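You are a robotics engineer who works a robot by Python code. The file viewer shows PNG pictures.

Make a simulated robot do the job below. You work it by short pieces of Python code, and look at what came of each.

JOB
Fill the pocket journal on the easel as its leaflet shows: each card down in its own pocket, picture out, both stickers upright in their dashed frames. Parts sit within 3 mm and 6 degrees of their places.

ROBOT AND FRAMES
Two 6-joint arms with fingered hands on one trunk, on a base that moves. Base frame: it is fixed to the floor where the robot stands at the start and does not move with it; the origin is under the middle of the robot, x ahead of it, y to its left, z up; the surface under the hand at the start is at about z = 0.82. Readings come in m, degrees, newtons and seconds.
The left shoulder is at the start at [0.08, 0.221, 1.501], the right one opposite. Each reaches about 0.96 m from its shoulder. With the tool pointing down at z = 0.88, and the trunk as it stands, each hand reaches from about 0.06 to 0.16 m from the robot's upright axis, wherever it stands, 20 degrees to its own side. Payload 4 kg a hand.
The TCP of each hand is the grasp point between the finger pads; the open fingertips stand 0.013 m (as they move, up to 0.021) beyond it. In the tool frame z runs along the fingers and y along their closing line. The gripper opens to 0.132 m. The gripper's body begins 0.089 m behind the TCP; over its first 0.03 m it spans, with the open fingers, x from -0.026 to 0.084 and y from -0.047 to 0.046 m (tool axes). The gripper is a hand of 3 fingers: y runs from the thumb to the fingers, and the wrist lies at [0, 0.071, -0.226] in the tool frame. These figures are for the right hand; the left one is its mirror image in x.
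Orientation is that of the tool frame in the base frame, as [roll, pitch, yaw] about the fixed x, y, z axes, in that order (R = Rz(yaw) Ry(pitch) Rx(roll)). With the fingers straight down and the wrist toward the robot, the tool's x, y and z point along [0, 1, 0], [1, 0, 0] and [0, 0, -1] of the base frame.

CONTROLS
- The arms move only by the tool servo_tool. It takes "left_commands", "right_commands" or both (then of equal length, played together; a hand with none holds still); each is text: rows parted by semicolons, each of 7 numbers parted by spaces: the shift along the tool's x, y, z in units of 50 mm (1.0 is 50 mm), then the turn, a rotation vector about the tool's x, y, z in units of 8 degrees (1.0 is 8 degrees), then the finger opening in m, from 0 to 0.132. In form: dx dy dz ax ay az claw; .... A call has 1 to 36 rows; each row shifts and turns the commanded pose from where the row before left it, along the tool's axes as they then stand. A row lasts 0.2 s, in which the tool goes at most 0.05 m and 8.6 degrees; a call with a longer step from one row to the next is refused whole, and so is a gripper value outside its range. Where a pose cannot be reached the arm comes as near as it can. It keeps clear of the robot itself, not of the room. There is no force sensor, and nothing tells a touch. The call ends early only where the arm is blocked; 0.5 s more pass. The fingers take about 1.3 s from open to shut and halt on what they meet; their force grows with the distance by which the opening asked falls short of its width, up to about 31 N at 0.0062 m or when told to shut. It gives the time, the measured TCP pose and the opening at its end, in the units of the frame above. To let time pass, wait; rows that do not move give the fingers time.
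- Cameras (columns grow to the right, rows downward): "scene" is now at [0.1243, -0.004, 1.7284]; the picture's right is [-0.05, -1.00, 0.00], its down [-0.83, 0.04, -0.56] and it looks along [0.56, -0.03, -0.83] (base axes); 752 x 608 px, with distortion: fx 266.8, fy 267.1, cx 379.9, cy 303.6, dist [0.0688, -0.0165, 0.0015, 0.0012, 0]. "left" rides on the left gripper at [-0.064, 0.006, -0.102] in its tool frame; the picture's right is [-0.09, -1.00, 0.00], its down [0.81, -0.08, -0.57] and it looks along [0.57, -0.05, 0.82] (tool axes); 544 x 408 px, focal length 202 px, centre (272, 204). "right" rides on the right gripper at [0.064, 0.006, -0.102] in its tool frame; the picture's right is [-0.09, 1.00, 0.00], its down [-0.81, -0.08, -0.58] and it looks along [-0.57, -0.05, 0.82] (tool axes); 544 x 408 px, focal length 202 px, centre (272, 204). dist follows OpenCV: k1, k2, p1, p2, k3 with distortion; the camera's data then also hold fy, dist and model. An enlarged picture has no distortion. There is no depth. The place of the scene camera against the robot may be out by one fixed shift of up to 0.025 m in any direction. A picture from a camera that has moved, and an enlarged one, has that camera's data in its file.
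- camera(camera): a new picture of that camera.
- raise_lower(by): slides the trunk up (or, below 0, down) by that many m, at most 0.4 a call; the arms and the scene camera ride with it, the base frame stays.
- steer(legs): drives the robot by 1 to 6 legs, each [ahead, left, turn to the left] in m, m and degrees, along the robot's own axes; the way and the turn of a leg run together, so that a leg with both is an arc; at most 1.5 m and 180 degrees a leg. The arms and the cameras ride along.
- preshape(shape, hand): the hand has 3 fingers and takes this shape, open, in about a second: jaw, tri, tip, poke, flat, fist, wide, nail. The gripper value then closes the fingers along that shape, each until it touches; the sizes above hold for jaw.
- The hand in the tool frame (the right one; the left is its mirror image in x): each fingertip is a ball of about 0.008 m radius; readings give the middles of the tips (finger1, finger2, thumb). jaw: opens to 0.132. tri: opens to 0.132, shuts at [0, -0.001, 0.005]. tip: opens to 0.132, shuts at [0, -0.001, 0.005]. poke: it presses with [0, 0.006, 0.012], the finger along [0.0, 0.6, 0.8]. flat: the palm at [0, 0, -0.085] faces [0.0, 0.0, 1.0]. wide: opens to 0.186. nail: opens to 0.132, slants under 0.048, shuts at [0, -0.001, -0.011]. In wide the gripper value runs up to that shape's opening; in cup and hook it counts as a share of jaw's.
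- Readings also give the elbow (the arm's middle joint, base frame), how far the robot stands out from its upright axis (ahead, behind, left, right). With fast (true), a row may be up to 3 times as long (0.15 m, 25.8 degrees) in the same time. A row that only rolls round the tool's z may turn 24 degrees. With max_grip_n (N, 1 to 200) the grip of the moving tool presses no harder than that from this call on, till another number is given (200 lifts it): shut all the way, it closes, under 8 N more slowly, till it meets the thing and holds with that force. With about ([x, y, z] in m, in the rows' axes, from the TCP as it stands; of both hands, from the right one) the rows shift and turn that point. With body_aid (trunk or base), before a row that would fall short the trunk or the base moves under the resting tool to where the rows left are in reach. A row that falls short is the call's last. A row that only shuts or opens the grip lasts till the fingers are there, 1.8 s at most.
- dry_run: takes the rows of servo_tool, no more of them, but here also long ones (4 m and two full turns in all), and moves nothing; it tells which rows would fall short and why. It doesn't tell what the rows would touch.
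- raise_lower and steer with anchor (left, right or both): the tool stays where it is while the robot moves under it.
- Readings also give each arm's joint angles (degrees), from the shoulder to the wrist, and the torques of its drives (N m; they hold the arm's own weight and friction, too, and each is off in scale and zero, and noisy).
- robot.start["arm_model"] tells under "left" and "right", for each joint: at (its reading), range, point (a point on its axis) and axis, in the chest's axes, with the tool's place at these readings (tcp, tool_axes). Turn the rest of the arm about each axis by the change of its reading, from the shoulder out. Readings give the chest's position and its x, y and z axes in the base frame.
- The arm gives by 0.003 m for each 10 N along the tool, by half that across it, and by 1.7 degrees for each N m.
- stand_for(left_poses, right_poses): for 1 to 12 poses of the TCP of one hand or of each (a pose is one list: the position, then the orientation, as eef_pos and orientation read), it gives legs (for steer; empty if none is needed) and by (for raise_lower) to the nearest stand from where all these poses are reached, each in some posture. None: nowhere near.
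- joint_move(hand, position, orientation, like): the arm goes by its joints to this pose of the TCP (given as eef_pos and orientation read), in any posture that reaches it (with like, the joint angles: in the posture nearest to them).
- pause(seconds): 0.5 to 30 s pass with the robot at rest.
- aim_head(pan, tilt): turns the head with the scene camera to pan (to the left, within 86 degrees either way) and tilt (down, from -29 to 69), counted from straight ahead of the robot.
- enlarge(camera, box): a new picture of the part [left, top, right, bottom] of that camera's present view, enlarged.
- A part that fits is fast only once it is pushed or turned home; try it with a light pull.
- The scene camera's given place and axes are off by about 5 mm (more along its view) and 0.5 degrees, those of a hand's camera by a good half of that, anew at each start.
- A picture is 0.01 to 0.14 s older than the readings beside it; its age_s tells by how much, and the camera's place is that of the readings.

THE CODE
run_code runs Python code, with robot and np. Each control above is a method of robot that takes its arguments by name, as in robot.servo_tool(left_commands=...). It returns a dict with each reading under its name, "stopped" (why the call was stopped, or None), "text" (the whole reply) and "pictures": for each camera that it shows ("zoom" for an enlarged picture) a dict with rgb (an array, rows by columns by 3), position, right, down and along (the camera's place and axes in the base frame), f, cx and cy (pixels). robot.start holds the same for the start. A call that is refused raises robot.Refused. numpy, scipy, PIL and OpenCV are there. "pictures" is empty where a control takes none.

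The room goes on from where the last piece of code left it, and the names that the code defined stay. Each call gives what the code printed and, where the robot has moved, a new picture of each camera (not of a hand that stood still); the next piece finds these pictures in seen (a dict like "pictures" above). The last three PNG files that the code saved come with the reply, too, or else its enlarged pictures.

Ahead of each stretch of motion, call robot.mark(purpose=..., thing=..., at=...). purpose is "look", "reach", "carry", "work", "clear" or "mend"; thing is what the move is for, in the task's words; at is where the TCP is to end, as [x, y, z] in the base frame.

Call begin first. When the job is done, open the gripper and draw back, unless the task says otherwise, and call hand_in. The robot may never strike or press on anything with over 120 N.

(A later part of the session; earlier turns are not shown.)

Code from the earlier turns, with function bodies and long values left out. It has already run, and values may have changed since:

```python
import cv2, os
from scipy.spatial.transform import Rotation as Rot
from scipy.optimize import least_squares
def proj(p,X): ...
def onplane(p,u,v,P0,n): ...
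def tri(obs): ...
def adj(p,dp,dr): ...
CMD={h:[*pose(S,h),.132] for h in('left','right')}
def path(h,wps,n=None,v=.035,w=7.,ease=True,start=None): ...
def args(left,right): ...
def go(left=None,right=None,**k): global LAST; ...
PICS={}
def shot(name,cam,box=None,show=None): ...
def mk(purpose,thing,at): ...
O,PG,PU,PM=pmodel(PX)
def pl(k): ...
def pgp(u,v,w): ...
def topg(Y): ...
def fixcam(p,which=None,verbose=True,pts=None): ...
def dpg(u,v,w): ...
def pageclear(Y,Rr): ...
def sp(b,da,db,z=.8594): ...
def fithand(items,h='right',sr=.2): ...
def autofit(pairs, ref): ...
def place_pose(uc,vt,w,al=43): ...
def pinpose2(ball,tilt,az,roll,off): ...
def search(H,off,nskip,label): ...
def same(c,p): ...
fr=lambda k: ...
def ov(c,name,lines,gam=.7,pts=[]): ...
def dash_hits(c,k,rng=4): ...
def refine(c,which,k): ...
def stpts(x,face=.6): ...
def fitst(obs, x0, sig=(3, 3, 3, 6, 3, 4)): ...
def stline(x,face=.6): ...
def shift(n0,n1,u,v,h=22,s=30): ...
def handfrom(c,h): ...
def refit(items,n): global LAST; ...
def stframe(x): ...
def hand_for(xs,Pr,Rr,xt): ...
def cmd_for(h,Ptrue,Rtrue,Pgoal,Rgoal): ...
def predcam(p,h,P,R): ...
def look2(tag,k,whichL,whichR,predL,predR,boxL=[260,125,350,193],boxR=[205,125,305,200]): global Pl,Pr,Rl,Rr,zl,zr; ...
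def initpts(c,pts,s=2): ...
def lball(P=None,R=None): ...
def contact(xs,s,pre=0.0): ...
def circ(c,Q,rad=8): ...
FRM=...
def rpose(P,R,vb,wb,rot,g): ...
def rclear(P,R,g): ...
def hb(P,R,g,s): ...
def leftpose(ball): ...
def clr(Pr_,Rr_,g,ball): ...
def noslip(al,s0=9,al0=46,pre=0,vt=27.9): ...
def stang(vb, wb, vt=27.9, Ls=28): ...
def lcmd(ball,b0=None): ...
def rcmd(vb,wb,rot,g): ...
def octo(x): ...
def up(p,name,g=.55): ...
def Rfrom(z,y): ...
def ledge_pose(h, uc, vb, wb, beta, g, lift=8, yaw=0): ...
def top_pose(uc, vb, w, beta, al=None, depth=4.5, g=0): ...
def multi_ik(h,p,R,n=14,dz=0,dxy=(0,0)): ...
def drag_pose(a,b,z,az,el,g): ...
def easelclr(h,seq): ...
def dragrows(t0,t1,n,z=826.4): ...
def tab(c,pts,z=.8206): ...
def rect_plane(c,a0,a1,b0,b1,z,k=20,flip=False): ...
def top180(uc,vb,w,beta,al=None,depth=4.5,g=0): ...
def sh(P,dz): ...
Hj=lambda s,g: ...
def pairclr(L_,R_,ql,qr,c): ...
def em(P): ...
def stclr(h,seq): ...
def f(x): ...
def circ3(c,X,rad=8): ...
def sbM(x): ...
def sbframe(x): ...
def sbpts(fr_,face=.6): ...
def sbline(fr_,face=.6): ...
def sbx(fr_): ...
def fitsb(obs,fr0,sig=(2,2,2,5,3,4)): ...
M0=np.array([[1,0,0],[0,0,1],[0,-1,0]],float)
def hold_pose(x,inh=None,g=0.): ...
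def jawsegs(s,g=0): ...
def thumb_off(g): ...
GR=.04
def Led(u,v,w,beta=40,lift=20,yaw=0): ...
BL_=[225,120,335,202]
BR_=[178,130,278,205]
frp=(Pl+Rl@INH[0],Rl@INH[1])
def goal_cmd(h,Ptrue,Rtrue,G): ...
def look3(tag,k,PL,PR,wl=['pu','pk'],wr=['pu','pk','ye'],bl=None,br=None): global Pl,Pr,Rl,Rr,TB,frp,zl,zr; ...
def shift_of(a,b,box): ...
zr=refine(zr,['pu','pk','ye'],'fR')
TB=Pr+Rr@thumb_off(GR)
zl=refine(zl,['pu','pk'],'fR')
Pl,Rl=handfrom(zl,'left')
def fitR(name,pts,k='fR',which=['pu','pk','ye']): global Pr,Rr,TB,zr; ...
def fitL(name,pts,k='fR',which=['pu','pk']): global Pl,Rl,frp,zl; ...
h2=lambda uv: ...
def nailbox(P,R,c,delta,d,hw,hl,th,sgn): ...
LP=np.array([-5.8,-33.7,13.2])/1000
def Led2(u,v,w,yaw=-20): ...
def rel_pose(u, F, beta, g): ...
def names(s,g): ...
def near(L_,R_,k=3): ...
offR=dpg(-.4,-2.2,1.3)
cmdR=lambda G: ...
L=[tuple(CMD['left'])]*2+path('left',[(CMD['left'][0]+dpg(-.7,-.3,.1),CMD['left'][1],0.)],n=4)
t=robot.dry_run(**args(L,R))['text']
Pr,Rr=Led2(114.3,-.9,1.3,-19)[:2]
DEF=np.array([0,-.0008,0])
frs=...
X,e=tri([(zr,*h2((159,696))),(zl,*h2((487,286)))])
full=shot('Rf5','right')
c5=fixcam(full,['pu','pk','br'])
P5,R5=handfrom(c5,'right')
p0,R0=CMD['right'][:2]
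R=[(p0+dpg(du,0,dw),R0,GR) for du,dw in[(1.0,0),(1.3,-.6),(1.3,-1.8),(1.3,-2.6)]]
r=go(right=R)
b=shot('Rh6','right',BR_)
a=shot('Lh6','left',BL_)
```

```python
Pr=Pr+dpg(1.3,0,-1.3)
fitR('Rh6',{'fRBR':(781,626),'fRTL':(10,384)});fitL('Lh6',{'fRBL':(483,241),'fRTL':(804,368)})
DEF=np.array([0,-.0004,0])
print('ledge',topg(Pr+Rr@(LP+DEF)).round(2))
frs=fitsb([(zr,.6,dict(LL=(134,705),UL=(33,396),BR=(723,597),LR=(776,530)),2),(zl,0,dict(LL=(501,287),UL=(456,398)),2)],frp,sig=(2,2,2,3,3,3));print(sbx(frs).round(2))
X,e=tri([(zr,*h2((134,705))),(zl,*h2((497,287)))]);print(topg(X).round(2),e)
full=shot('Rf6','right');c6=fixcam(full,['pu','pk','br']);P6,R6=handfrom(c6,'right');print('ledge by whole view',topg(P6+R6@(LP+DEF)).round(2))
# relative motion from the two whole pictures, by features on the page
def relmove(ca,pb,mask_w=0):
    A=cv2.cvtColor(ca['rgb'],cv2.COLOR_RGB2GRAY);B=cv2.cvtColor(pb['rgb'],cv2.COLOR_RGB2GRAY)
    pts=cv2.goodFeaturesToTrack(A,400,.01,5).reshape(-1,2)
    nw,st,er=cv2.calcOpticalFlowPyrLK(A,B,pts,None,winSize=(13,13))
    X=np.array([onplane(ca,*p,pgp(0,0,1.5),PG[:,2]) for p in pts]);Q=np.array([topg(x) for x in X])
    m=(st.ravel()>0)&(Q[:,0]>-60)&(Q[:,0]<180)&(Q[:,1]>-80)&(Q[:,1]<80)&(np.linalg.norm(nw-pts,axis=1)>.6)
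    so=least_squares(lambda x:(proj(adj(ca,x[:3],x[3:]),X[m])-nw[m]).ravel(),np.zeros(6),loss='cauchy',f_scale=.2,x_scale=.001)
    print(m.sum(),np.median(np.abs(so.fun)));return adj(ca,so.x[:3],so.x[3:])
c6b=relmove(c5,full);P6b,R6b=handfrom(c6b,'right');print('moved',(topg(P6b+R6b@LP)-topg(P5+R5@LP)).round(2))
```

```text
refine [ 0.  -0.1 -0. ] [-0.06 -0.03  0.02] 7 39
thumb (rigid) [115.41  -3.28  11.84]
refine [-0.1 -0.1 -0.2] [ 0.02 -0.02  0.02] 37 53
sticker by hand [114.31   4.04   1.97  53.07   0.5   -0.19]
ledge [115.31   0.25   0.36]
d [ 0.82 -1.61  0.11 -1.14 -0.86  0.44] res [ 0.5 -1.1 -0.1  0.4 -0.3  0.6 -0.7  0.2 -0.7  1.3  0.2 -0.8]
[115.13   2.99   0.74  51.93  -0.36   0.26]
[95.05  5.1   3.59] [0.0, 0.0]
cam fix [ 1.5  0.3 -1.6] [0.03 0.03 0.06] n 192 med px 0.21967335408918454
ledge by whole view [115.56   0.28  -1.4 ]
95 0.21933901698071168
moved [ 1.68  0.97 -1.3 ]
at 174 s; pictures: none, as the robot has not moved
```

```python
def tf_pose(u,T,F):
    T=np.array(T,float);F=np.array(F,float);d=F-T;n=np.linalg.norm(d)
    beta=np.degrees(np.arctan2(-d[0],d[1]))+np.degrees(np.arcsin(1/n))
    return rel_pose(u,F,beta,max(n-16.8,0)/1000),beta
u0=topg(Pl)[0]
Rn=rel_pose(u0,(0,0),np.degrees(np.arcsin(-(PG.T@Rl[:,2])[2])),0)[1]
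LB2=(CMD['left'][0]-Pl,Rl.T@CMD['left'][1])
def lc(P): return (P[0]+LB2[0],P[1]@LB2[1],P[2])
print('F',topg(Pl+Rl@np.array([0,.0062,.005])),'T',topg(Pl+Rl@np.array([0,-.0085,.003])),np.degrees(Rot.from_matrix(Rn.T@Rl).as_rotvec()))
Gn=(Pr,Rr,GR)
p0,R0=CMD['left'][:2];yv=R0[:,1]
L=[(p0+yv*.0006,R0,.005),(p0+yv*.0012,R0,.005)]
print('open: F',topg(Pl+yv*.0012+Rl@np.array([0,.0103,.005])).round(1),'T',topg(Pl+yv*.0012+Rl@np.array([0,-.0115,.004])).round(1))
for T,F in[((26.5,14.2),(10,28.4)),((29,14.5),(10.4,27.6)),((32,15),(10.7,26.8)),((35,15.6),(11,26)),((38,16.2),(11.2,25.4)),((40,16.6),(11.4,25))]:
    P,beta=tf_pose(u0,T,F);Y,ra=hb(*P,-1);print(round(beta),round(P[2],4),pageclear(Y,ra).min().round(1),near(P,Gn,2));L.append(lc(P))
print([np.round(np.degrees(Rot.from_matrix(a[1].T@b[1]).magnitude()),1) for a,b in zip(L[:-1],L[1:])])
print(robot.dry_run(**args(L,None))['text'][:60])
```

```text
F [115.4646  13.011   24.2711] T [115.5848  24.6608  15.0865] [ 0.0103 -1.2712  0.2955]
open: F [115.4   9.3  28.1] T [115.6  25.2  13.1]
52 0.005 6.6 [(('fa1', 'th1'), 5.6), (('fb1', 'th1'), 7.2)]
57 0.006 5.8 [(('fa1', 'th1'), 5.5), (('fb1', 'th1'), 7.0)]
63 0.0076 5.4 [(('fa1', 'th1'), 5.4), (('fb1', 'th1'), 6.7)]
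69 0.0094 5.6 [(('fa1', 'th1'), 5.2), (('fb1', 'th1'), 6.4)]
73 0.0115 6.2 [(('fa1', 'th1'), 5.1), (('fb1', 'th1'), 6.2)]
76 0.013 6.6 [(('fa1', 'th1'), 5.1), (('fb1', 'th1'), 6.1)]
[np.float64(0.0), np.float64(8.0), np.float64(5.4), np.float64(6.0), np.float64(5.4), np.float64(4.3), np.float64(2.5)]
every row is in reach
left fingertips at the last pose, as n
at 174 s; pictures: scene
```

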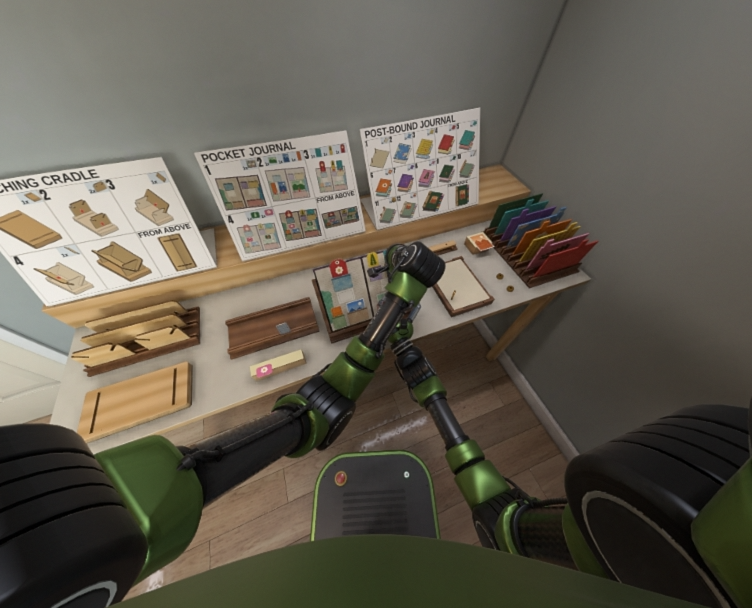

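```python
L=[(p0+yv*.0007,R0,.005),(p0+yv*.0016,R0,.005)]
mk('work','green fern sticker',L[-1][0])
r=go(left=L);print(r['left_fingertips'],r['right_fingertips'])
b=shot('Rh7','right',BR_);a=shot('Lh7','left',BL_);up(b,'b.png',.7);up(a,'a.png',.7)
print('corner shifts',shift_of(PICS['Rh6'],PICS['Rh7'],(365,305,430,335)))
```

```text
left abz [ 0.6659 -0.4533  0.9656] err mm [-1.3  3.3  1.7] deg [0.01 0.28 0.  ] grip 0.0053 q [-40.5, 25.7, 0.0, 94.5, -43.8, -86.4, -133.5]
stopped None t 175.4
[[-0.0118, 0.0098, 0.0054], [0.0119, 0.0101, 0.0043], [0.0, -0.0105, 0.0029]] [[0.0121, 0.027, 0.0043], [-0.0126, 0.0283, 0.0048], [-0.0001, -0.0286, 0.0043]]
corner shifts (np.float64(0.95), np.float64(0.79), 0.924)
at 175 s; pictures: scene, left, b.png, a.png
```

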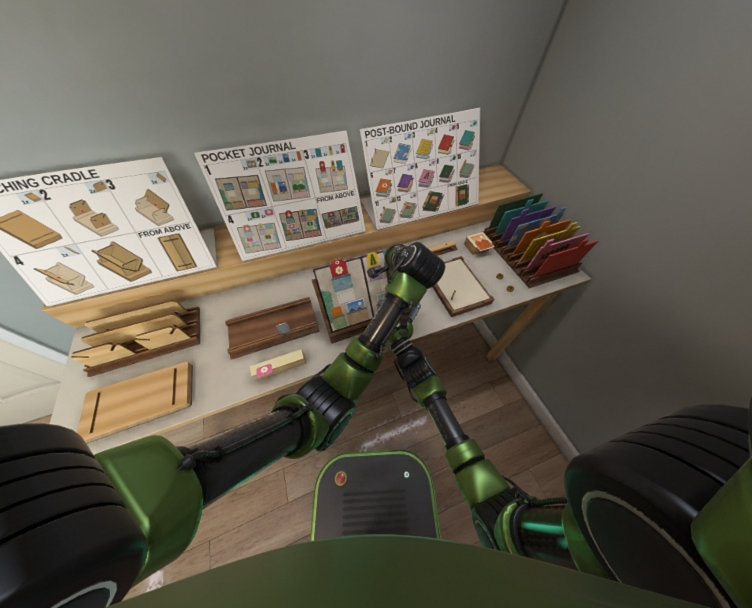

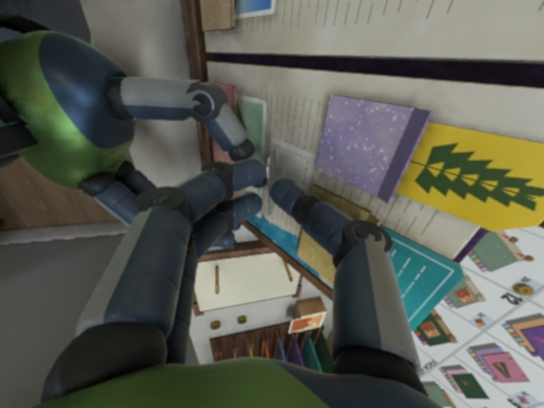

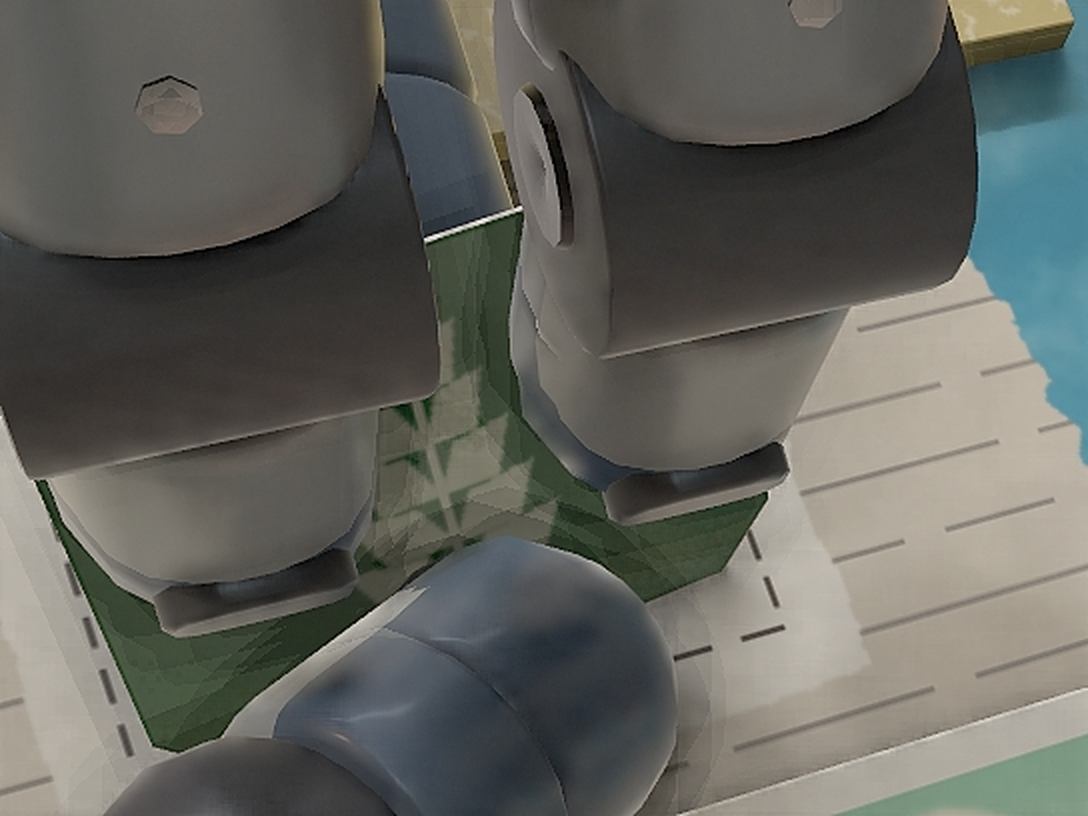

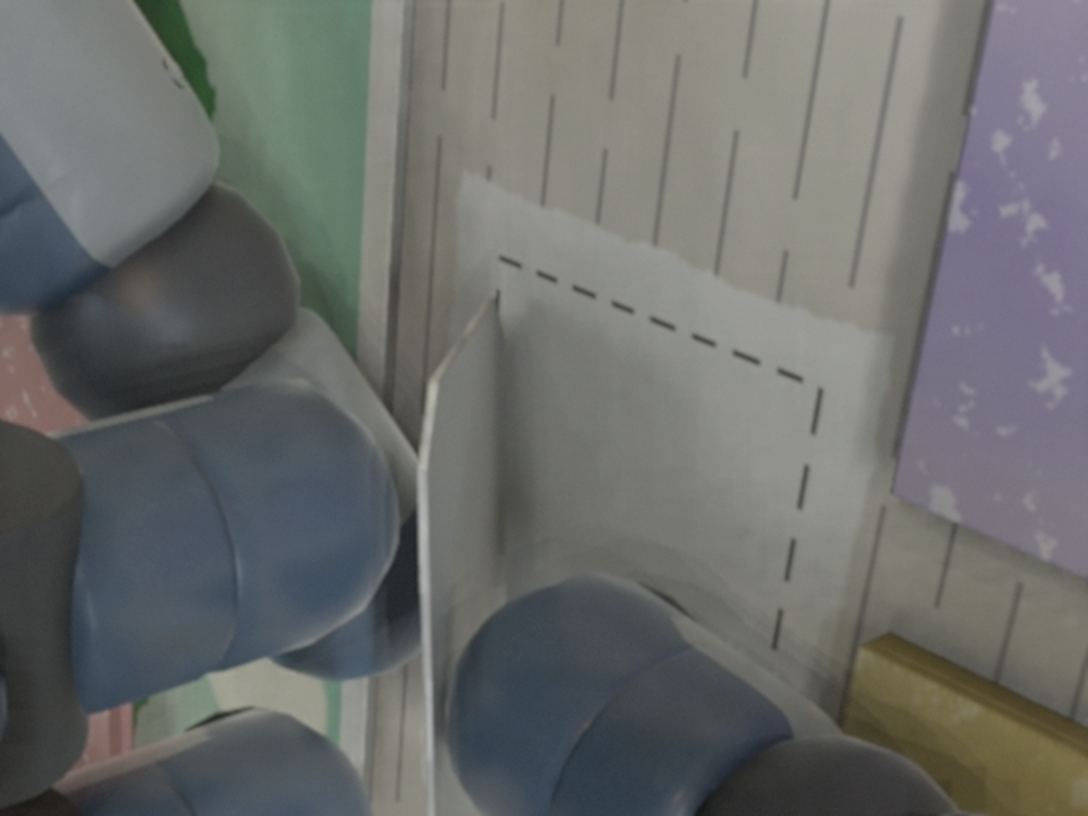

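```python
Pl=Pl+yv*.0016
fitR('Rh7',{'fRBR':(784,628)});fitL('Lh7',{'fRBL':(500,258),'fRTL':(821,387)})
print('ledge',topg(Pr+Rr@(LP+DEF)).round(2))
frs=fitsb([(zr,.6,dict(LL=(153,745),BR=(725,567),LR=(768,496)),2),(zl,0,dict(LL=(497,298),UL=(438,383),TL=(427,465)),2)],frs,sig=(3,3,3,8,8,8));print(sbx(frs).round(2))
print({k:topg(v).round(1) for k,v in sbpts(frs,0).items()})
ov(zr,'b.png',sbline(frs)+FRM);ov(zl,'a.png',sbline(frs,0)+FRM+nailbox(Pr,Rr,[0,-29.4,4],27,10.5,6,4,2,-1))
print('F',topg(Pl+Rl@np.array([0,.010,.005])),'T',topg(Pl+Rl@np.array([0,-.0108,.003])))
for Q in nailbox(Pr,Rr,[0,-29.4,4],27,10.5,6,4,2,-1)[0][:4]: print(topg(Q).round(1),((Q-frs[0])@frs[1]*1000).round(1))
```

```text
refine [ 0.6  0.1 -0.2] [ 0.01  0.   -0.  ] 8 28
thumb (rigid) [115.4   -2.95  11.22]
refine [-0.1 -0.  -0.2] [-0.01 -0.04  0.04] 43 47
sticker by hand [113.2    3.21   2.9   53.1    0.54  -0.2 ]
ledge [115.3    0.58  -0.26]
d [ 0.53 -0.02 -0.22  2.41  4.95  4.66] res [ 1.4 -1.7 -1.6  1.  -0.1  0.4 -1.   1.6  0.8 -1.9 -0.5  0.2]
[115.66   3.15   0.59  54.12   4.69   4.83]
{'BL': array([99.8,  1.3,  0.3]), 'BR': array([131.5,   5. ,   0.9]), 'LL': array([95.5,  3.2,  3.4]), 'LR': array([135.2,   7.8,   4.2]), 'UL': array([93.8, 14.7, 19.7]), 'UR': array([133.5,  19.3,  20.5]), 'TL': array([97.4, 17.5, 23. ]), 'TR': array([129.2,  21.2,  23.6])}
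F [114.3422   9.5347  27.9415] T [114.4799  25.4297  14.378 ]
[118.8   9.    8.2] [ 3.9  9.3 -0. ]
[110.8   8.8   8. ] [-4.   9.6 -0.6]
[111.3   0.4  -0.7] [-4.6 -2.2  1.1]
[119.3   0.7  -0.4] [ 3.3 -2.5  1.7]
at 175 s; pictures: b.png, a.png
```

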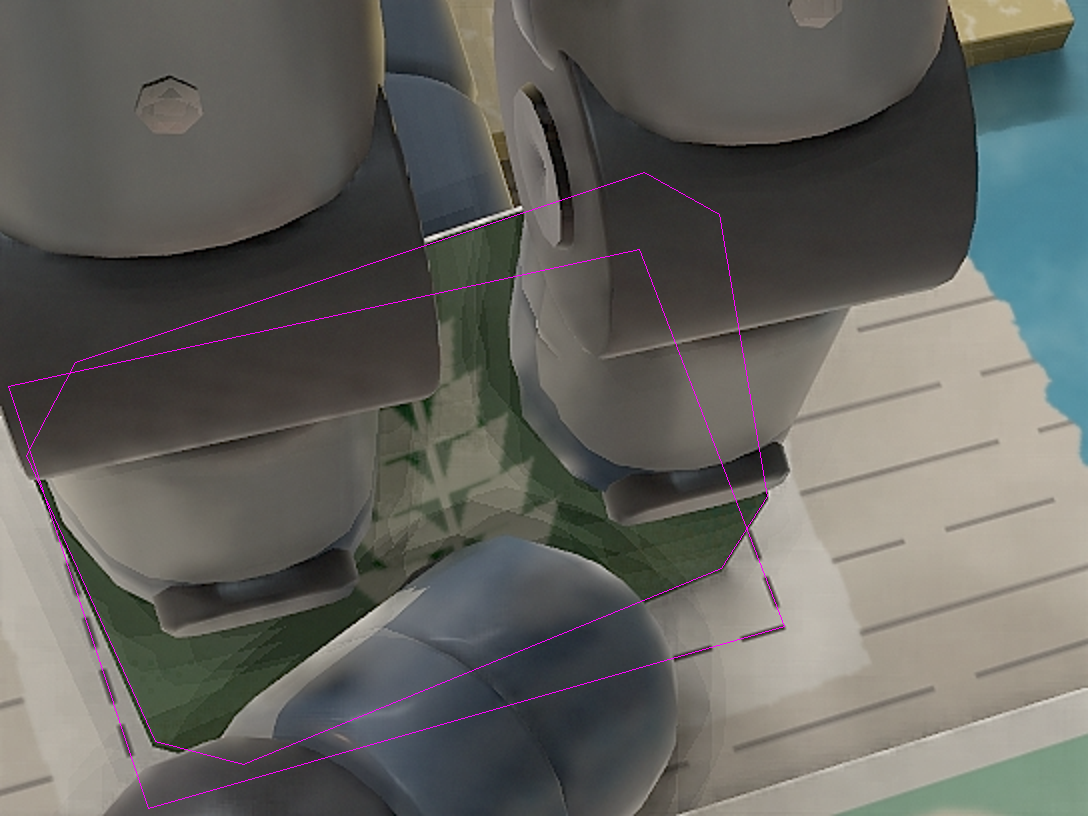

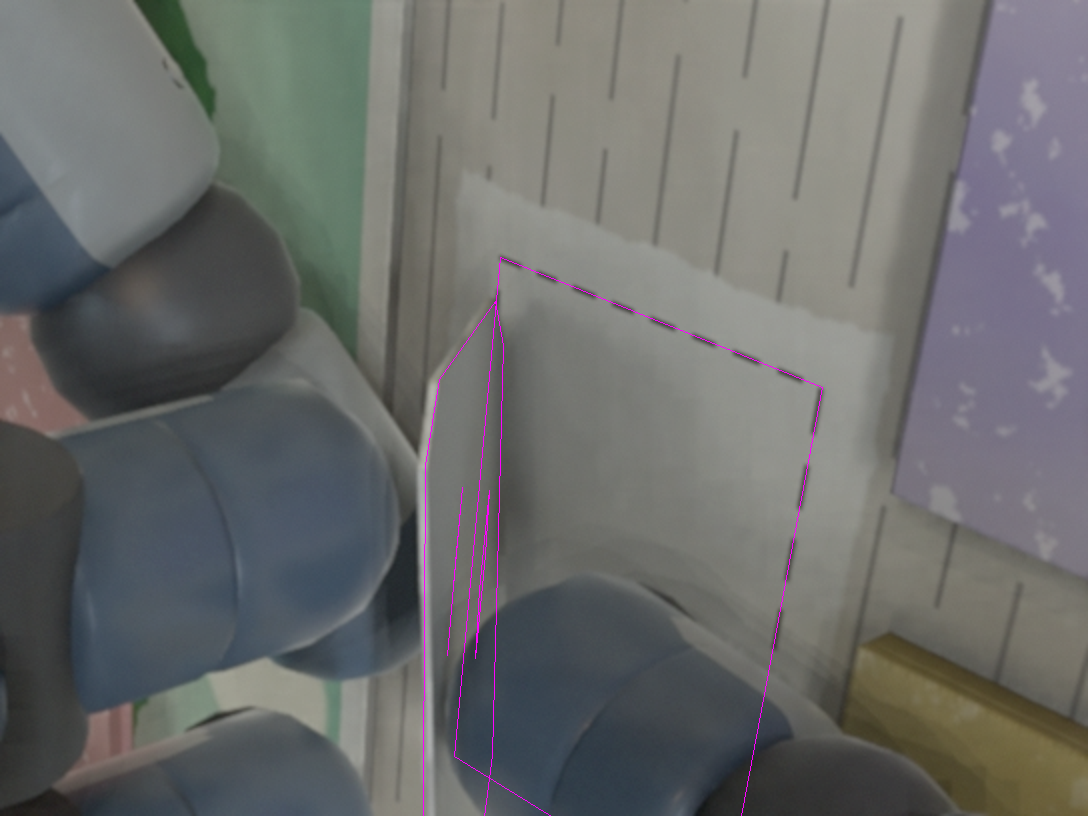

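```python
p0,R0=CMD['left'][:2]
L=[(p0-yv*.0008,R0,.002),(p0-yv*.0018,R0,.002),(p0-yv*.0023,R0,.002)]
r=go(left=L);print(r['left_fingertips'],r['right_fingertips'])
b=shot('Rh8','right',BR_);a=shot('Lh8','left',BL_);up(b,'b.png',.7);up(a,'a.png',.7)
```

```text
left abz [ 0.6672 -0.4542  0.9644] err mm [-1.9  2.3 -0.1] deg [0.01 0.28 0.  ] grip 0.0 q [-40.3, 25.9, 0.0, 94.2, -43.7, -86.2, -133.5]
stopped None t 177.0
[[-0.0118, 0.0061, 0.0055], [0.0119, 0.0069, 0.004], [-0.0001, -0.0079, 0.0026]] [[0.0121, 0.027, 0.0043], [-0.0126, 0.0283, 0.0048], [-0.0001, -0.0286, 0.0043]]
at 177 s; pictures: scene, left, b.png, a.png
```

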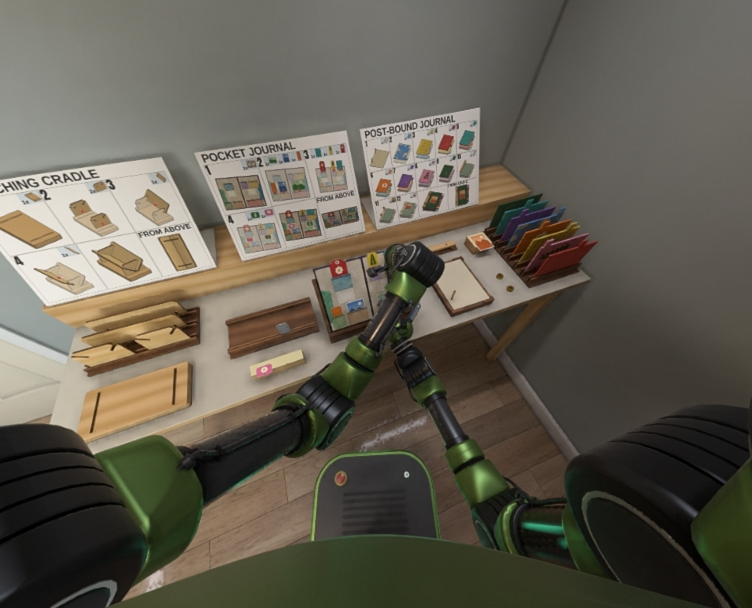

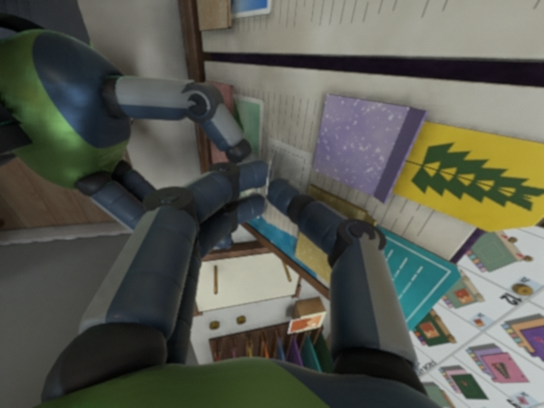

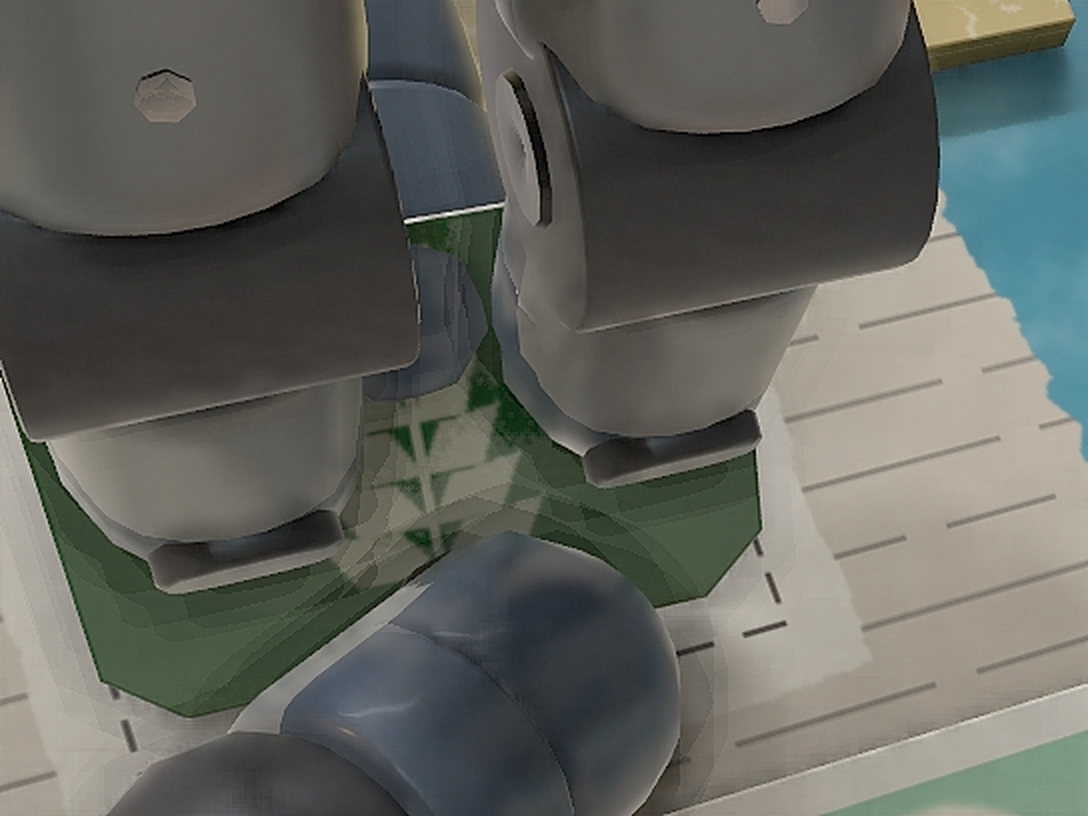

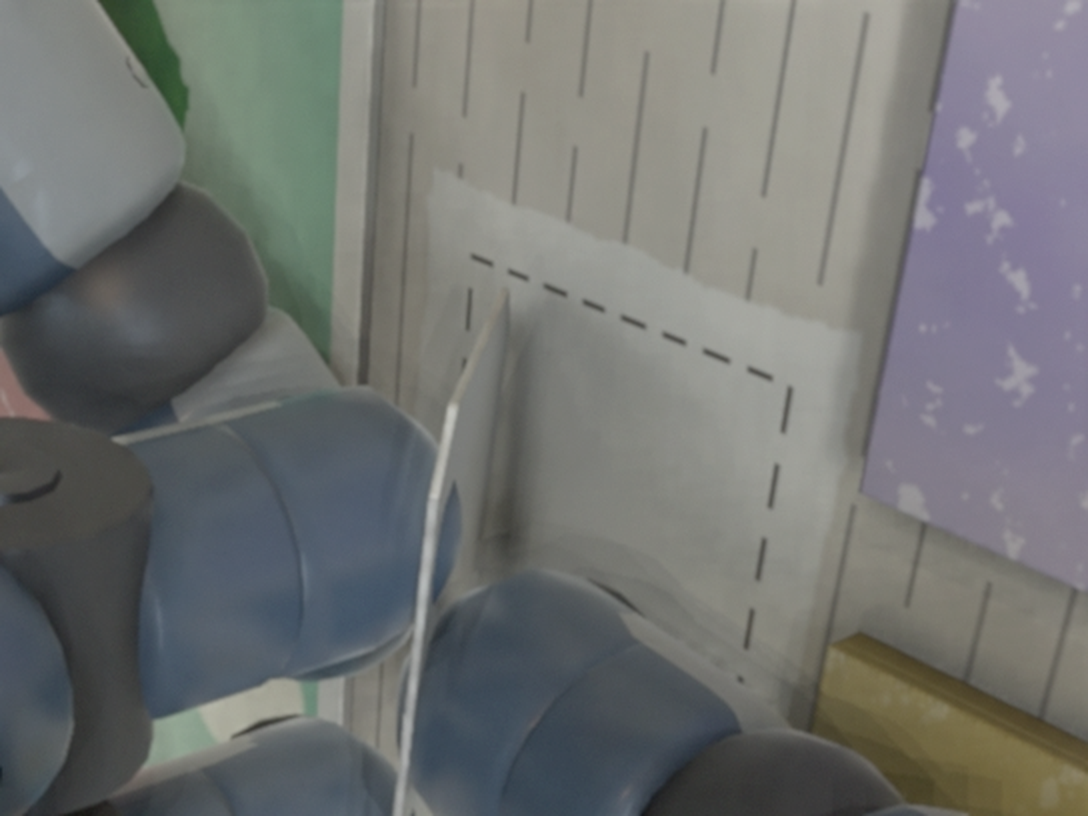

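```python
Pl=Pl-yv*.0023
fitR('Rh8',{'fRBR':(786,624)});fitL('Lh8',{'fRBL':(471,256),'fRTL':(791,386)})
print('ledge',topg(Pr+Rr@(LP+DEF)).round(2))
frs=fitsb([(zr,.6,dict(LL=(102,682),BL=(188,716),BR=(706,596),LR=(761,528)),2),(zl,0,dict(LL=(507,287),UL=(459,402),TL=(440,497)),2)],frs,sig=(3,3,3,8,8,8));print(sbx(frs).round(2))
print({k:topg(v).round(1) for k,v in sbpts(frs,0).items()})
print('F',topg(Pl+Rl@np.array([0,.0065,.005])),'T',topg(Pl+Rl@np.array([0,-.008,.003])))
for Q in nailbox(Pr,Rr,[0,-29.4,4],27,10.5,6,4,2,-1)[0][:4]: print(topg(Q).round(1),((Q-frs[0])@frs[1]*1000).round(1))
INH=(Rl.T@(frs[0]-Pl),Rl.T@frs[1]);print(INH[0]*1000,Rot.from_matrix(M0.T@INH[1]).as_rotvec(degrees=True))
```

```text
refine [-0.1  0.  -0. ] [ 0.01  0.02 -0.  ] 7 18
thumb (rigid) [115.19  -3.18  11.18]
refine [-0.1 -0.2 -0.2] [ 0.03 -0.04  0.07] 44 55
sticker by hand [113.34   4.21   1.07  53.15   0.6   -0.25]
ledge [115.09   0.34  -0.3 ]
d [-2.03  1.11 -0.33 -1.94 -7.72 -5.29] res [-0.3 -1.1  0.7  1.  -0.6 -0.1 -0.7  0.6 -0.5  1.9  0.3  0.4 -0.2 -1.1]
[113.52   3.82   1.26  52.48  -3.09  -0.44]
{'BL': array([97.5,  4.6,  0.8]), 'BR': array([129.5,   3.1,   1.7]), 'LL': array([93.6,  7.2,  3.9]), 'LR': array([133.5,   5.3,   5. ]), 'UL': array([93.7, 19.4, 19.8]), 'UR': array([133.7,  17.5,  20.8]), 'TL': array([97.8, 21.6, 23. ]), 'TR': array([129.7,  20.1,  23.9])}
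F [114.521   12.9471  23.6045] T [114.6158  24.4709  14.58  ]
[118.6   8.8   8.2] [5.  8.6 0. ]
[110.6   8.5   7.9] [-3.   8.1  0.5]
[111.1   0.2  -0.7] [-2.3 -3.8  1.8]
[119.1   0.5  -0.4] [ 5.7 -3.3  1.3]
[-0.5318 -3.1962 27.1249] [ 8.4366 -2.763   0.6241]
at 177 s; pictures: none, as the robot has not moved
```

```python
GLf=hold_pose([114.6,3.3,.5,50.5,0,0],g=.002);Y,ra=hb(*GLf[:2],0,-1);print(pageclear(Y,ra).min(),topg(Y[0]),near((GLf[0],GLf[1],0),(Pr,Rr,GR),2))
L=path('left',[goal_cmd('left',Pl,Rl,GLf)],n=4)+[goal_cmd('left',Pl,Rl,GLf)]
r=go(left=L,max_grip_n=1);print(r['left_fingertips'],r['right_fingertips'])
Pl,Rl=GLf[:2]
b=shot('Rh9','right',BR_);a=shot('Lh9','left',BL_);up(b,'b.png',.7);up(a,'a.png',.7)
```

```text
2.6815772479490914 [115.0411  24.0349  12.0344] [(('fa1', 'th1'), 5.1), (('fb1', 'th1'), 6.3)]
left abz [ 0.669  -0.4569  0.9639] err mm [-0.9  0.6 -0.1] deg [ 0.1   0.09 -0.  ] grip 0.0 q [-39.6, 26.8, 0.0, 93.3, -42.7, -87.9, -131.1]
stopped None t 178.2
[[-0.011, 0.0074, 0.0053], [0.0116, 0.0082, 0.0044], [-0.0002, -0.0077, 0.0042]] [[0.0121, 0.027, 0.0043], [-0.0126, 0.0283, 0.0048], [-0.0001, -0.0286, 0.0043]]
at 178 s; pictures: scene, left, b.png, a.png
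```

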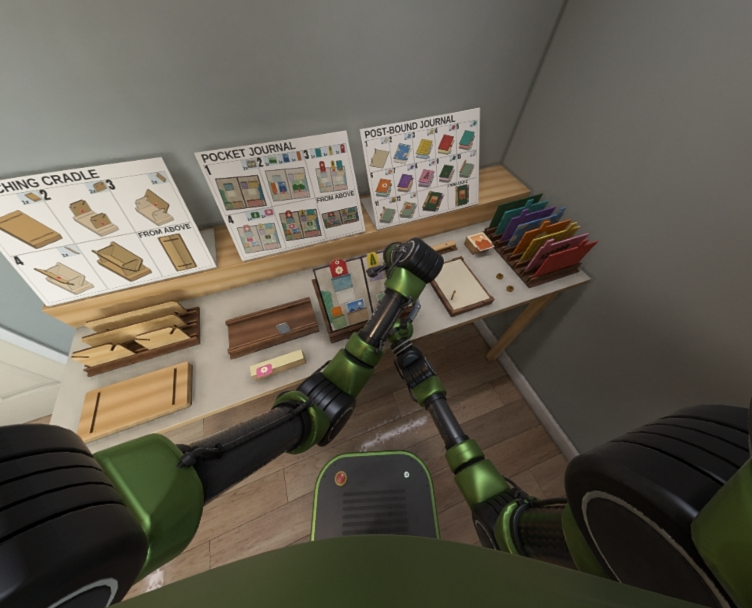

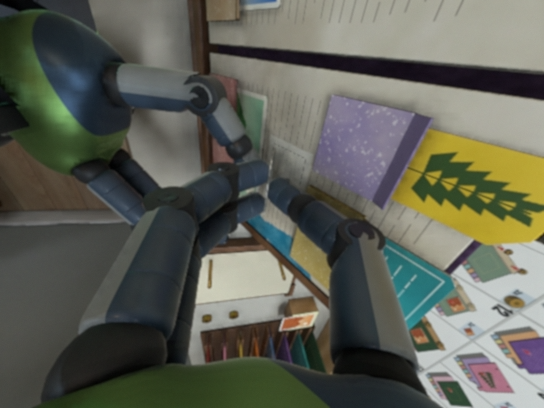

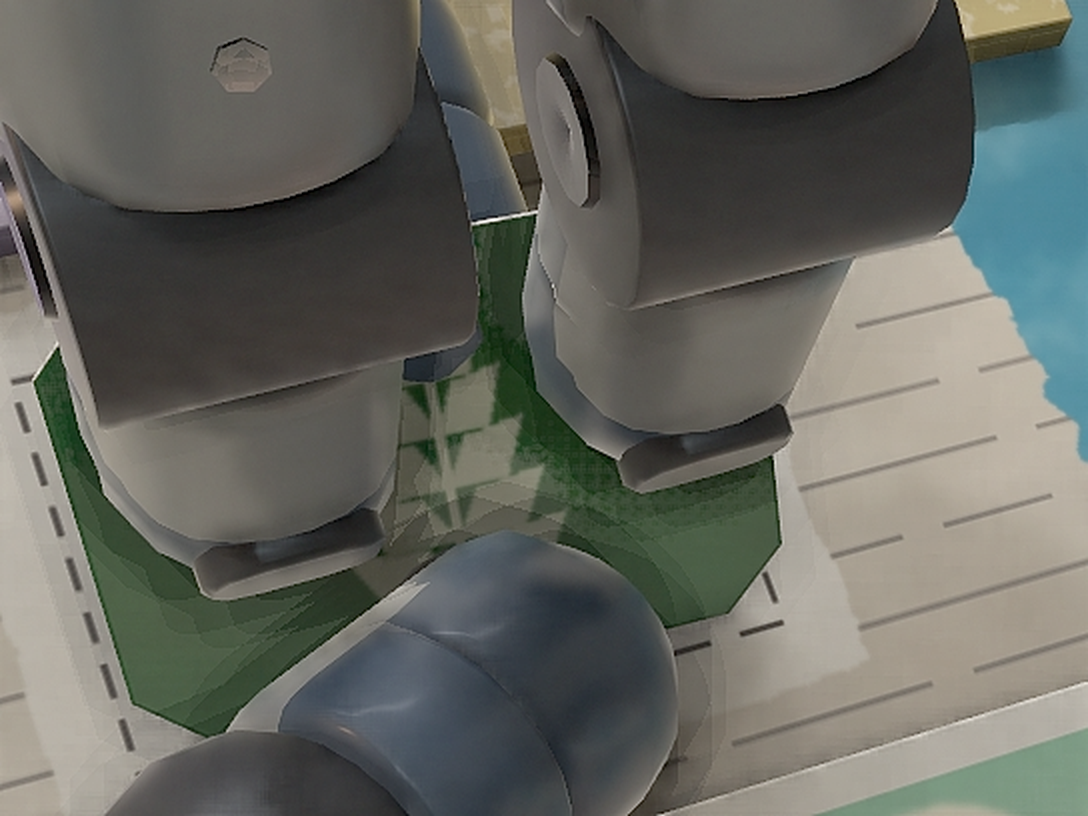

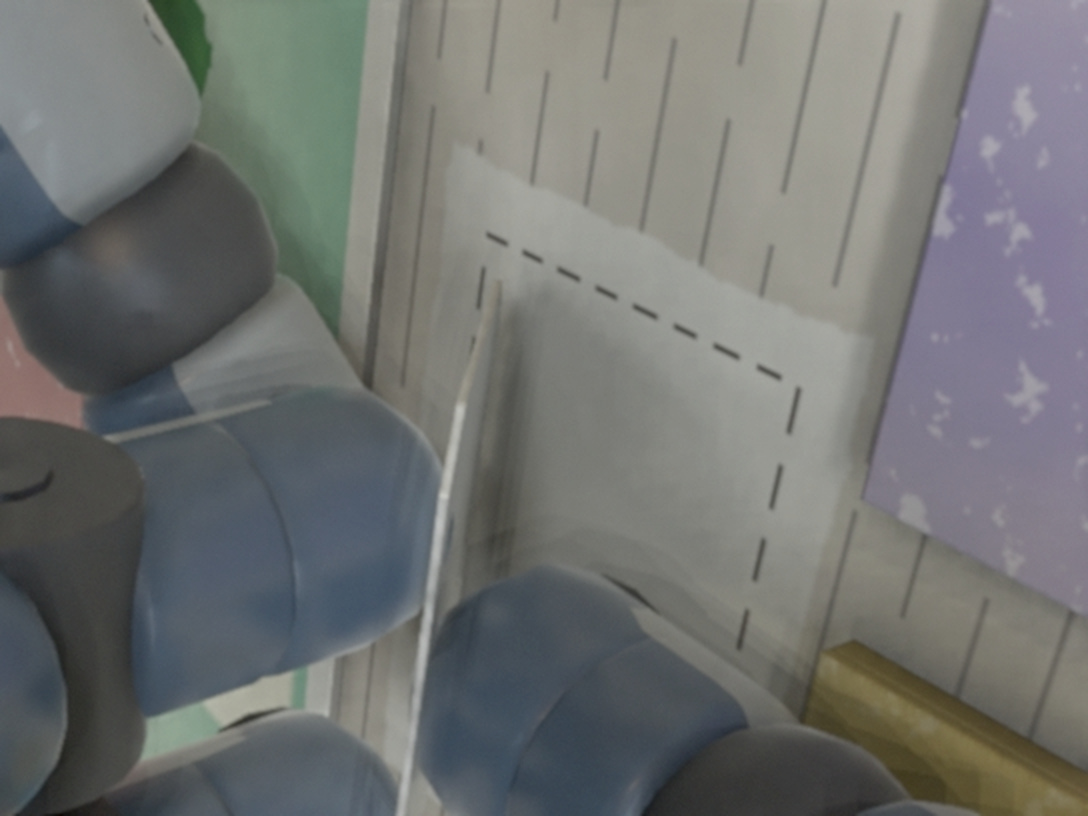

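```python
fitR('Rh9',{'fRBR':(783,623),'fRTL':(12,382)});fitL('Lh9',{'fRBL':(487,234),'fRTL':(800,386)})
print('ledge',topg(Pr+Rr@(LP+DEF)).round(2))
frs=fitsb([(zr,.6,dict(LL=(133,703),UL=(34,383),BR=(729,613),LR=(781,544)),2),(zl,0,dict(LL=(503,281),UL=(466,400),TL=(448,497)),2)],frs,sig=(3,3,3,8,8,8));print(sbx(frs).round(2))
print({k:topg(v).round(1) for k,v in sbpts(frs,0).items()})
print('F',topg(Pl+Rl@np.array([0,.0078,.005])),'T',topg(Pl+Rl@np.array([0,-.008,.004])))
for Q in nailbox(Pr,Rr,[0,-29.4,4],27,10.5,6,4,2,-1)[0][:4]: print(topg(Q).round(1),((Q-frs[0])@frs[1]*1000).round(1))
```

```text
refine [ 0.1 -0.  -0.1] [-0.02 -0.    0.01] 12 38
thumb (rigid) [115.27  -3.4   11.58]
refine [-0.1 -0.1 -0.2] [ 0.05 -0.03  0.03] 47 52
sticker by hand [115.3    3.45   0.48  50.56   0.01  -0.05]
ledge [115.17   0.13   0.1 ]
d [ 1.43 -1.38  0.96 -4.24  1.32 -0.23] res [ 0.4 -1.3  1.  -0.2 -0.6  0.1 -0.3  0.4 -1.   0.8  0.6  0.2 -0.1 -2.1]
[114.88   2.15   0.78  48.25  -1.72  -0.85]
{'BL': array([98.9,  2.7,  0.6]), 'BR': array([130.9,   1.6,   0.9]), 'LL': array([95. ,  5.5,  3.6]), 'LR': array([134.9,   4.2,   3.9]), 'UL': array([95.2, 18.8, 18.5]), 'UR': array([135.2,  17.5,  18.9]), 'TL': array([99.3, 21.3, 21.5]), 'TR': array([131.3,  20.3,  21.8])}
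F [116.5531  12.5105  23.4349] T [115.7864  23.8386  12.402 ]
[118.6   8.6   8.6] [ 3.6 10.2  0.3]
[110.6   8.3   8.3] [-4.4  9.7  0.6]
[111.2  -0.   -0.3] [-3.6 -2.3  1. ]
[119.2   0.2  -0. ] [ 4.4 -1.8  0.8]
at 178 s; pictures: none, as the robot has not moved
```

```python
p0,R0=CMD['left'][:2];yv=R0[:,1]
L=[(p0+yv*.0006,R0,.005),(p0+yv*.0014,R0,.005)]
r=go(left=L);print(r['left_fingertips'],r['right_fingertips'])
Pl=Pl+yv*.0014
b=shot('Rh10','right',BR_);a=shot('Lh10','left',BL_);up(b,'b.png',.7);up(a,'a.png',.7)
```

```text
left abz [ 0.6656 -0.4551  0.9655] err mm [-3.3  1.7  1.8] deg [-0.06 -0.07 -0.  ] grip 0.0045 q [-39.8, 26.7, 0.0, 93.5, -42.8, -88.0, -131.0]
stopped None t 179.8
[[-0.012, 0.0102, 0.0047], [0.012, 0.0104, 0.0059], [0.0, -0.0117, 0.0037]] [[0.0121, 0.027, 0.0043], [-0.0126, 0.0283, 0.0048], [-0.0001, -0.0286, 0.0043]]
at 180 s; pictures: scene, left, b.png, a.png
```

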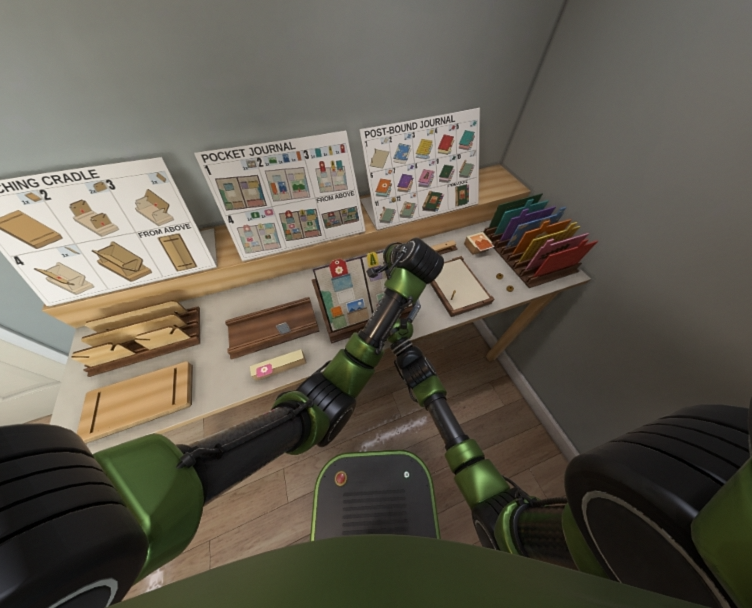

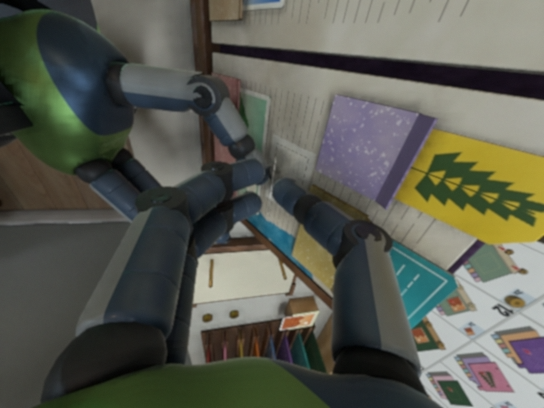

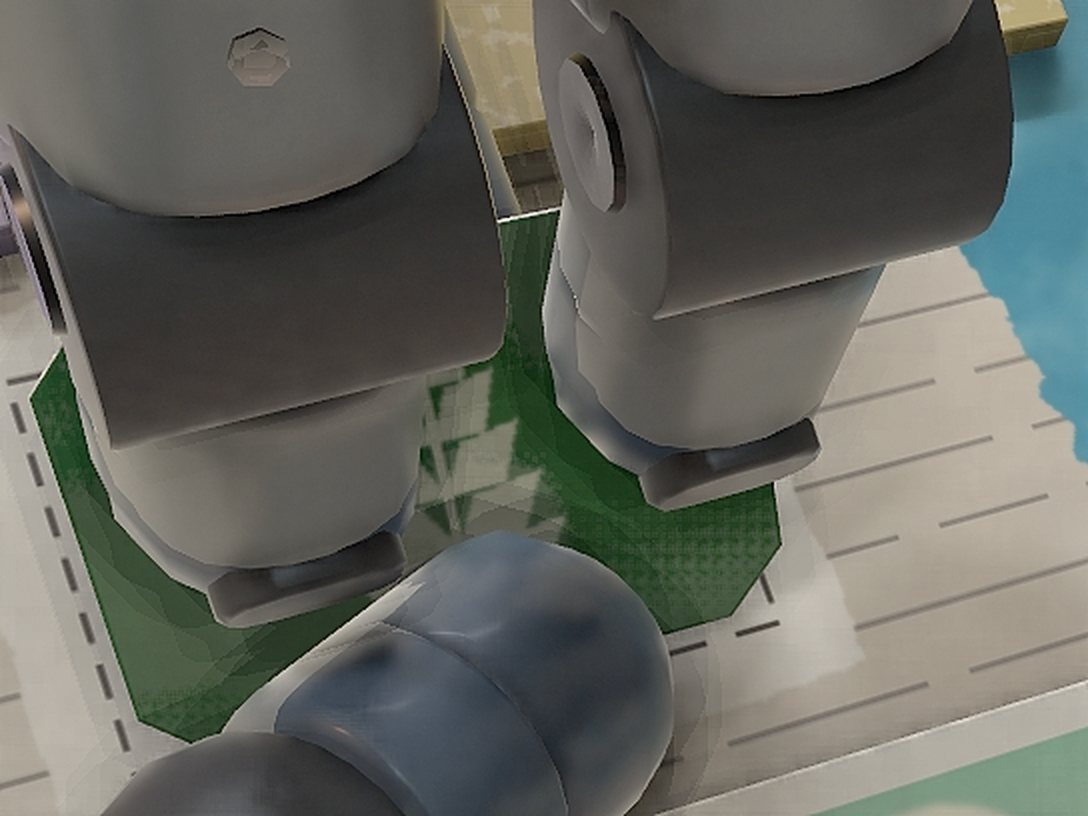

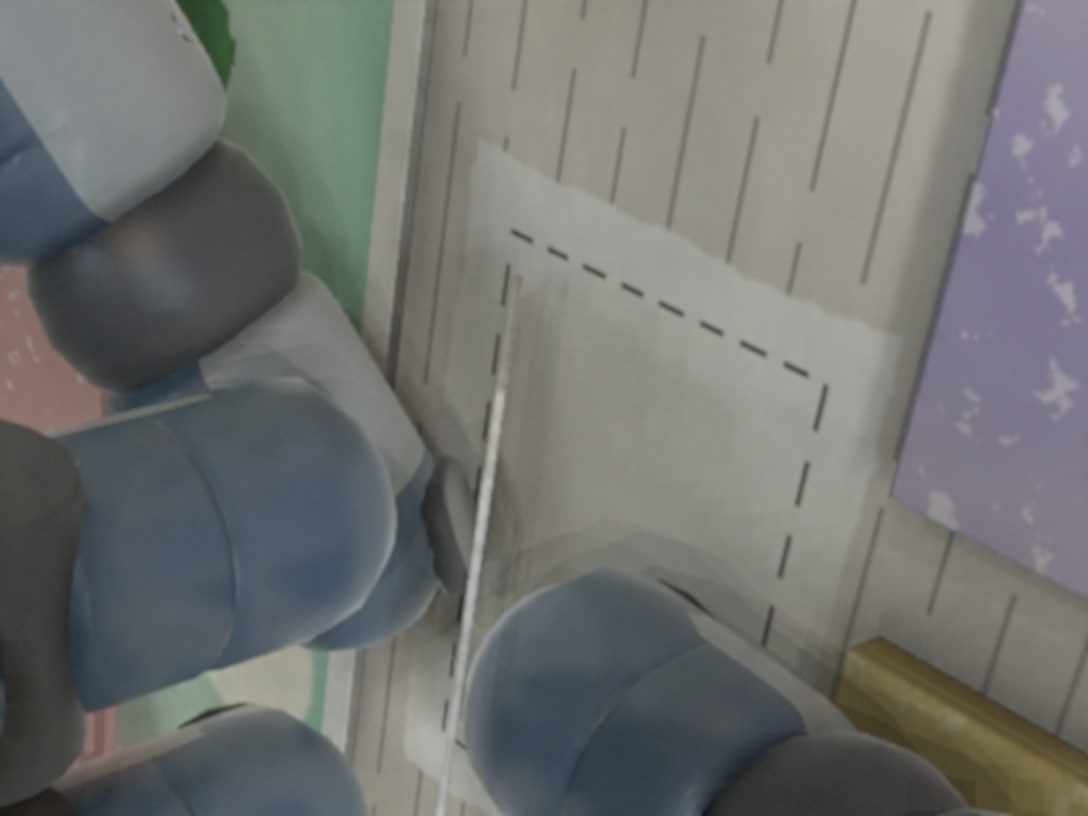

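```python
fitR('Rh10',{'fRBR':(779,623),'fRTL':(7,383)});fitL('Lh10',{'fRBL':(512,231),'fRTL':(827,384)})
print('ledge',topg(Pr+Rr@(LP+DEF)).round(2))
frs=fitsb([(zr,.6,dict(LL=(140,721),UL=(31,401),BR=(732,616),LR=(781,544)),2),(zl,0,dict(LL=(520,280),UL=(506,385)),2)],frs,sig=(3,3,3,8,8,8));print(sbx(frs).round(2))
print({k:topg(v).round(1) for k,v in sbpts(frs,0).items()})
Fn=topg(Pl+Rl@np.array([0,.0103,.005]));Tn=topg(Pl+Rl@np.array([0,-.0115,.004]));bn=np.degrees(np.arcsin(-(PG.T@Rl[:,2])[2]));print('F',Fn,'T',Tn,bn)
LB2=(CMD['left'][0]-Pl,Rl.T@CMD['left'][1])
Rn=rel_pose(0,(0,0),bn,0)[1];dev=Rot.from_matrix(Rn.T@Rl).as_rotvec();print(np.degrees(dev))
Gn=(Pr,Rr,GR);L=[]
plan=[((10,27.3),45,.005),((10.3,27.3),50,.005),((10.5,27),56,.0085),((10.7,26),62,.0085),((11,25.3),68,.012),((11.5,24.3),73,.012),((13,22.8),77,.0155),((15,21.3),80.5,.0155),((16.3,20.3),83,.0155)]
for i,(F,beta,g) in enumerate(plan):
    k=max(0,1-(i+1)/6);P=rel_pose(115.2+(Fn[0]-115.2)*k,F,beta,g);R_=P[1]@Rot.from_rotvec(dev*k).as_matrix();o=np.array([0,.0078+g/2,.005]);P=(P[0]+P[1]@o-R_@o,R_,g)
    Y,ra=hb(*P,-1);T=topg(Y[0]);al=np.degrees(np.arctan2(F[1],F[0]-1)-np.arcsin(8.6/np.hypot(F[1],F[0]-1)))
    print(beta,g,'T',T[1:].round(1),round(np.hypot(T[1]-1,T[2]),1),'alF',round(al),pageclear(Y,ra).min().round(1),near(P,Gn,1));L.append(lc(P))
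print(robot.dry_run(**args(L,None))['text'][:60])
```

```text
refine [-0.  -0.  -0.1] [ 0.01 -0.01 -0.  ] 10 35
thumb (rigid) [115.5   -3.51  11.78]
refine [-0.3  0.1  0.3] [-0.01 -0.01  0.01] 52 58
sticker by hand [115.45   2.83   2.27  50.56   0.02  -0.03]
ledge [115.4    0.02   0.29]
d [ 0.42 -0.51  0.58 -2.54  0.39  1.74] res [ 0.6 -0.6 -0.1  0.3 -0.1 -0.3  0.3  0.2 -0.  -1.3  0.   0.4]
[115.28   1.36   0.8   45.71  -1.33   0.82]
{'BL': array([99.3,  1.5,  0.4]), 'BR': array([131.3,   1.3,   1.2]), 'LL': array([95.2,  4.3,  3.1]), 'LR': array([135.2,   4. ,   4.2]), 'UL': array([94.9, 18.3, 17.4]), 'UR': array([134.9,  18. ,  18.5]), 'TL': array([98.9, 21. , 20.4]), 'TR': array([130.9,  20.8,  21.3])}
F [116.8228  10.2108  27.0787] T [115.7551  25.5592  11.602 ] 42.10842343180981
[ 0.0126 -0.4454 -2.8279]
45 0.005 T [25.8 13. ] 27.9 alF 54 3.4 [(('fa1', 'th1'), 4.9)]
50 0.005 T [27.3 14.4] 29.9 alF 54 5.1 [(('fa1', 'th1'), 5.2)]
56 0.0085 T [31.6 14. ] 33.7 alF 53 2.7 [(('fa1', 'th1'), 5.3)]
62 0.0085 T [33.1 15.2] 35.5 alF 51 3.5 [(('fa1', 'th1'), 5.1)]
68 0.012 T [37.6 15.6] 39.8 alF 50 3.5 [(('fa1', 'th1'), 5.1)]
73 0.012 T [38.9 17. ] 41.5 alF 48 4.9 [(('fa1', 'th1'), 5.3)]
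77 0.0155 T [44.2 16.6] 46.3 alF 43 4.5 [(('fa1', 'th1'), 5.6)]
80.5 0.0155 T [46.5 17. ] 48.6 alF 37 4.9 [(('fa1', 'th1'), 5.9)]
83 0.0155 T [48.  17.4] 50.1 alF 33 5.3 [(('fa1', 'th1'), 5.6)]
every row is in reach
left fingertips at the last pose, as n
at 180 s; pictures: scene
```

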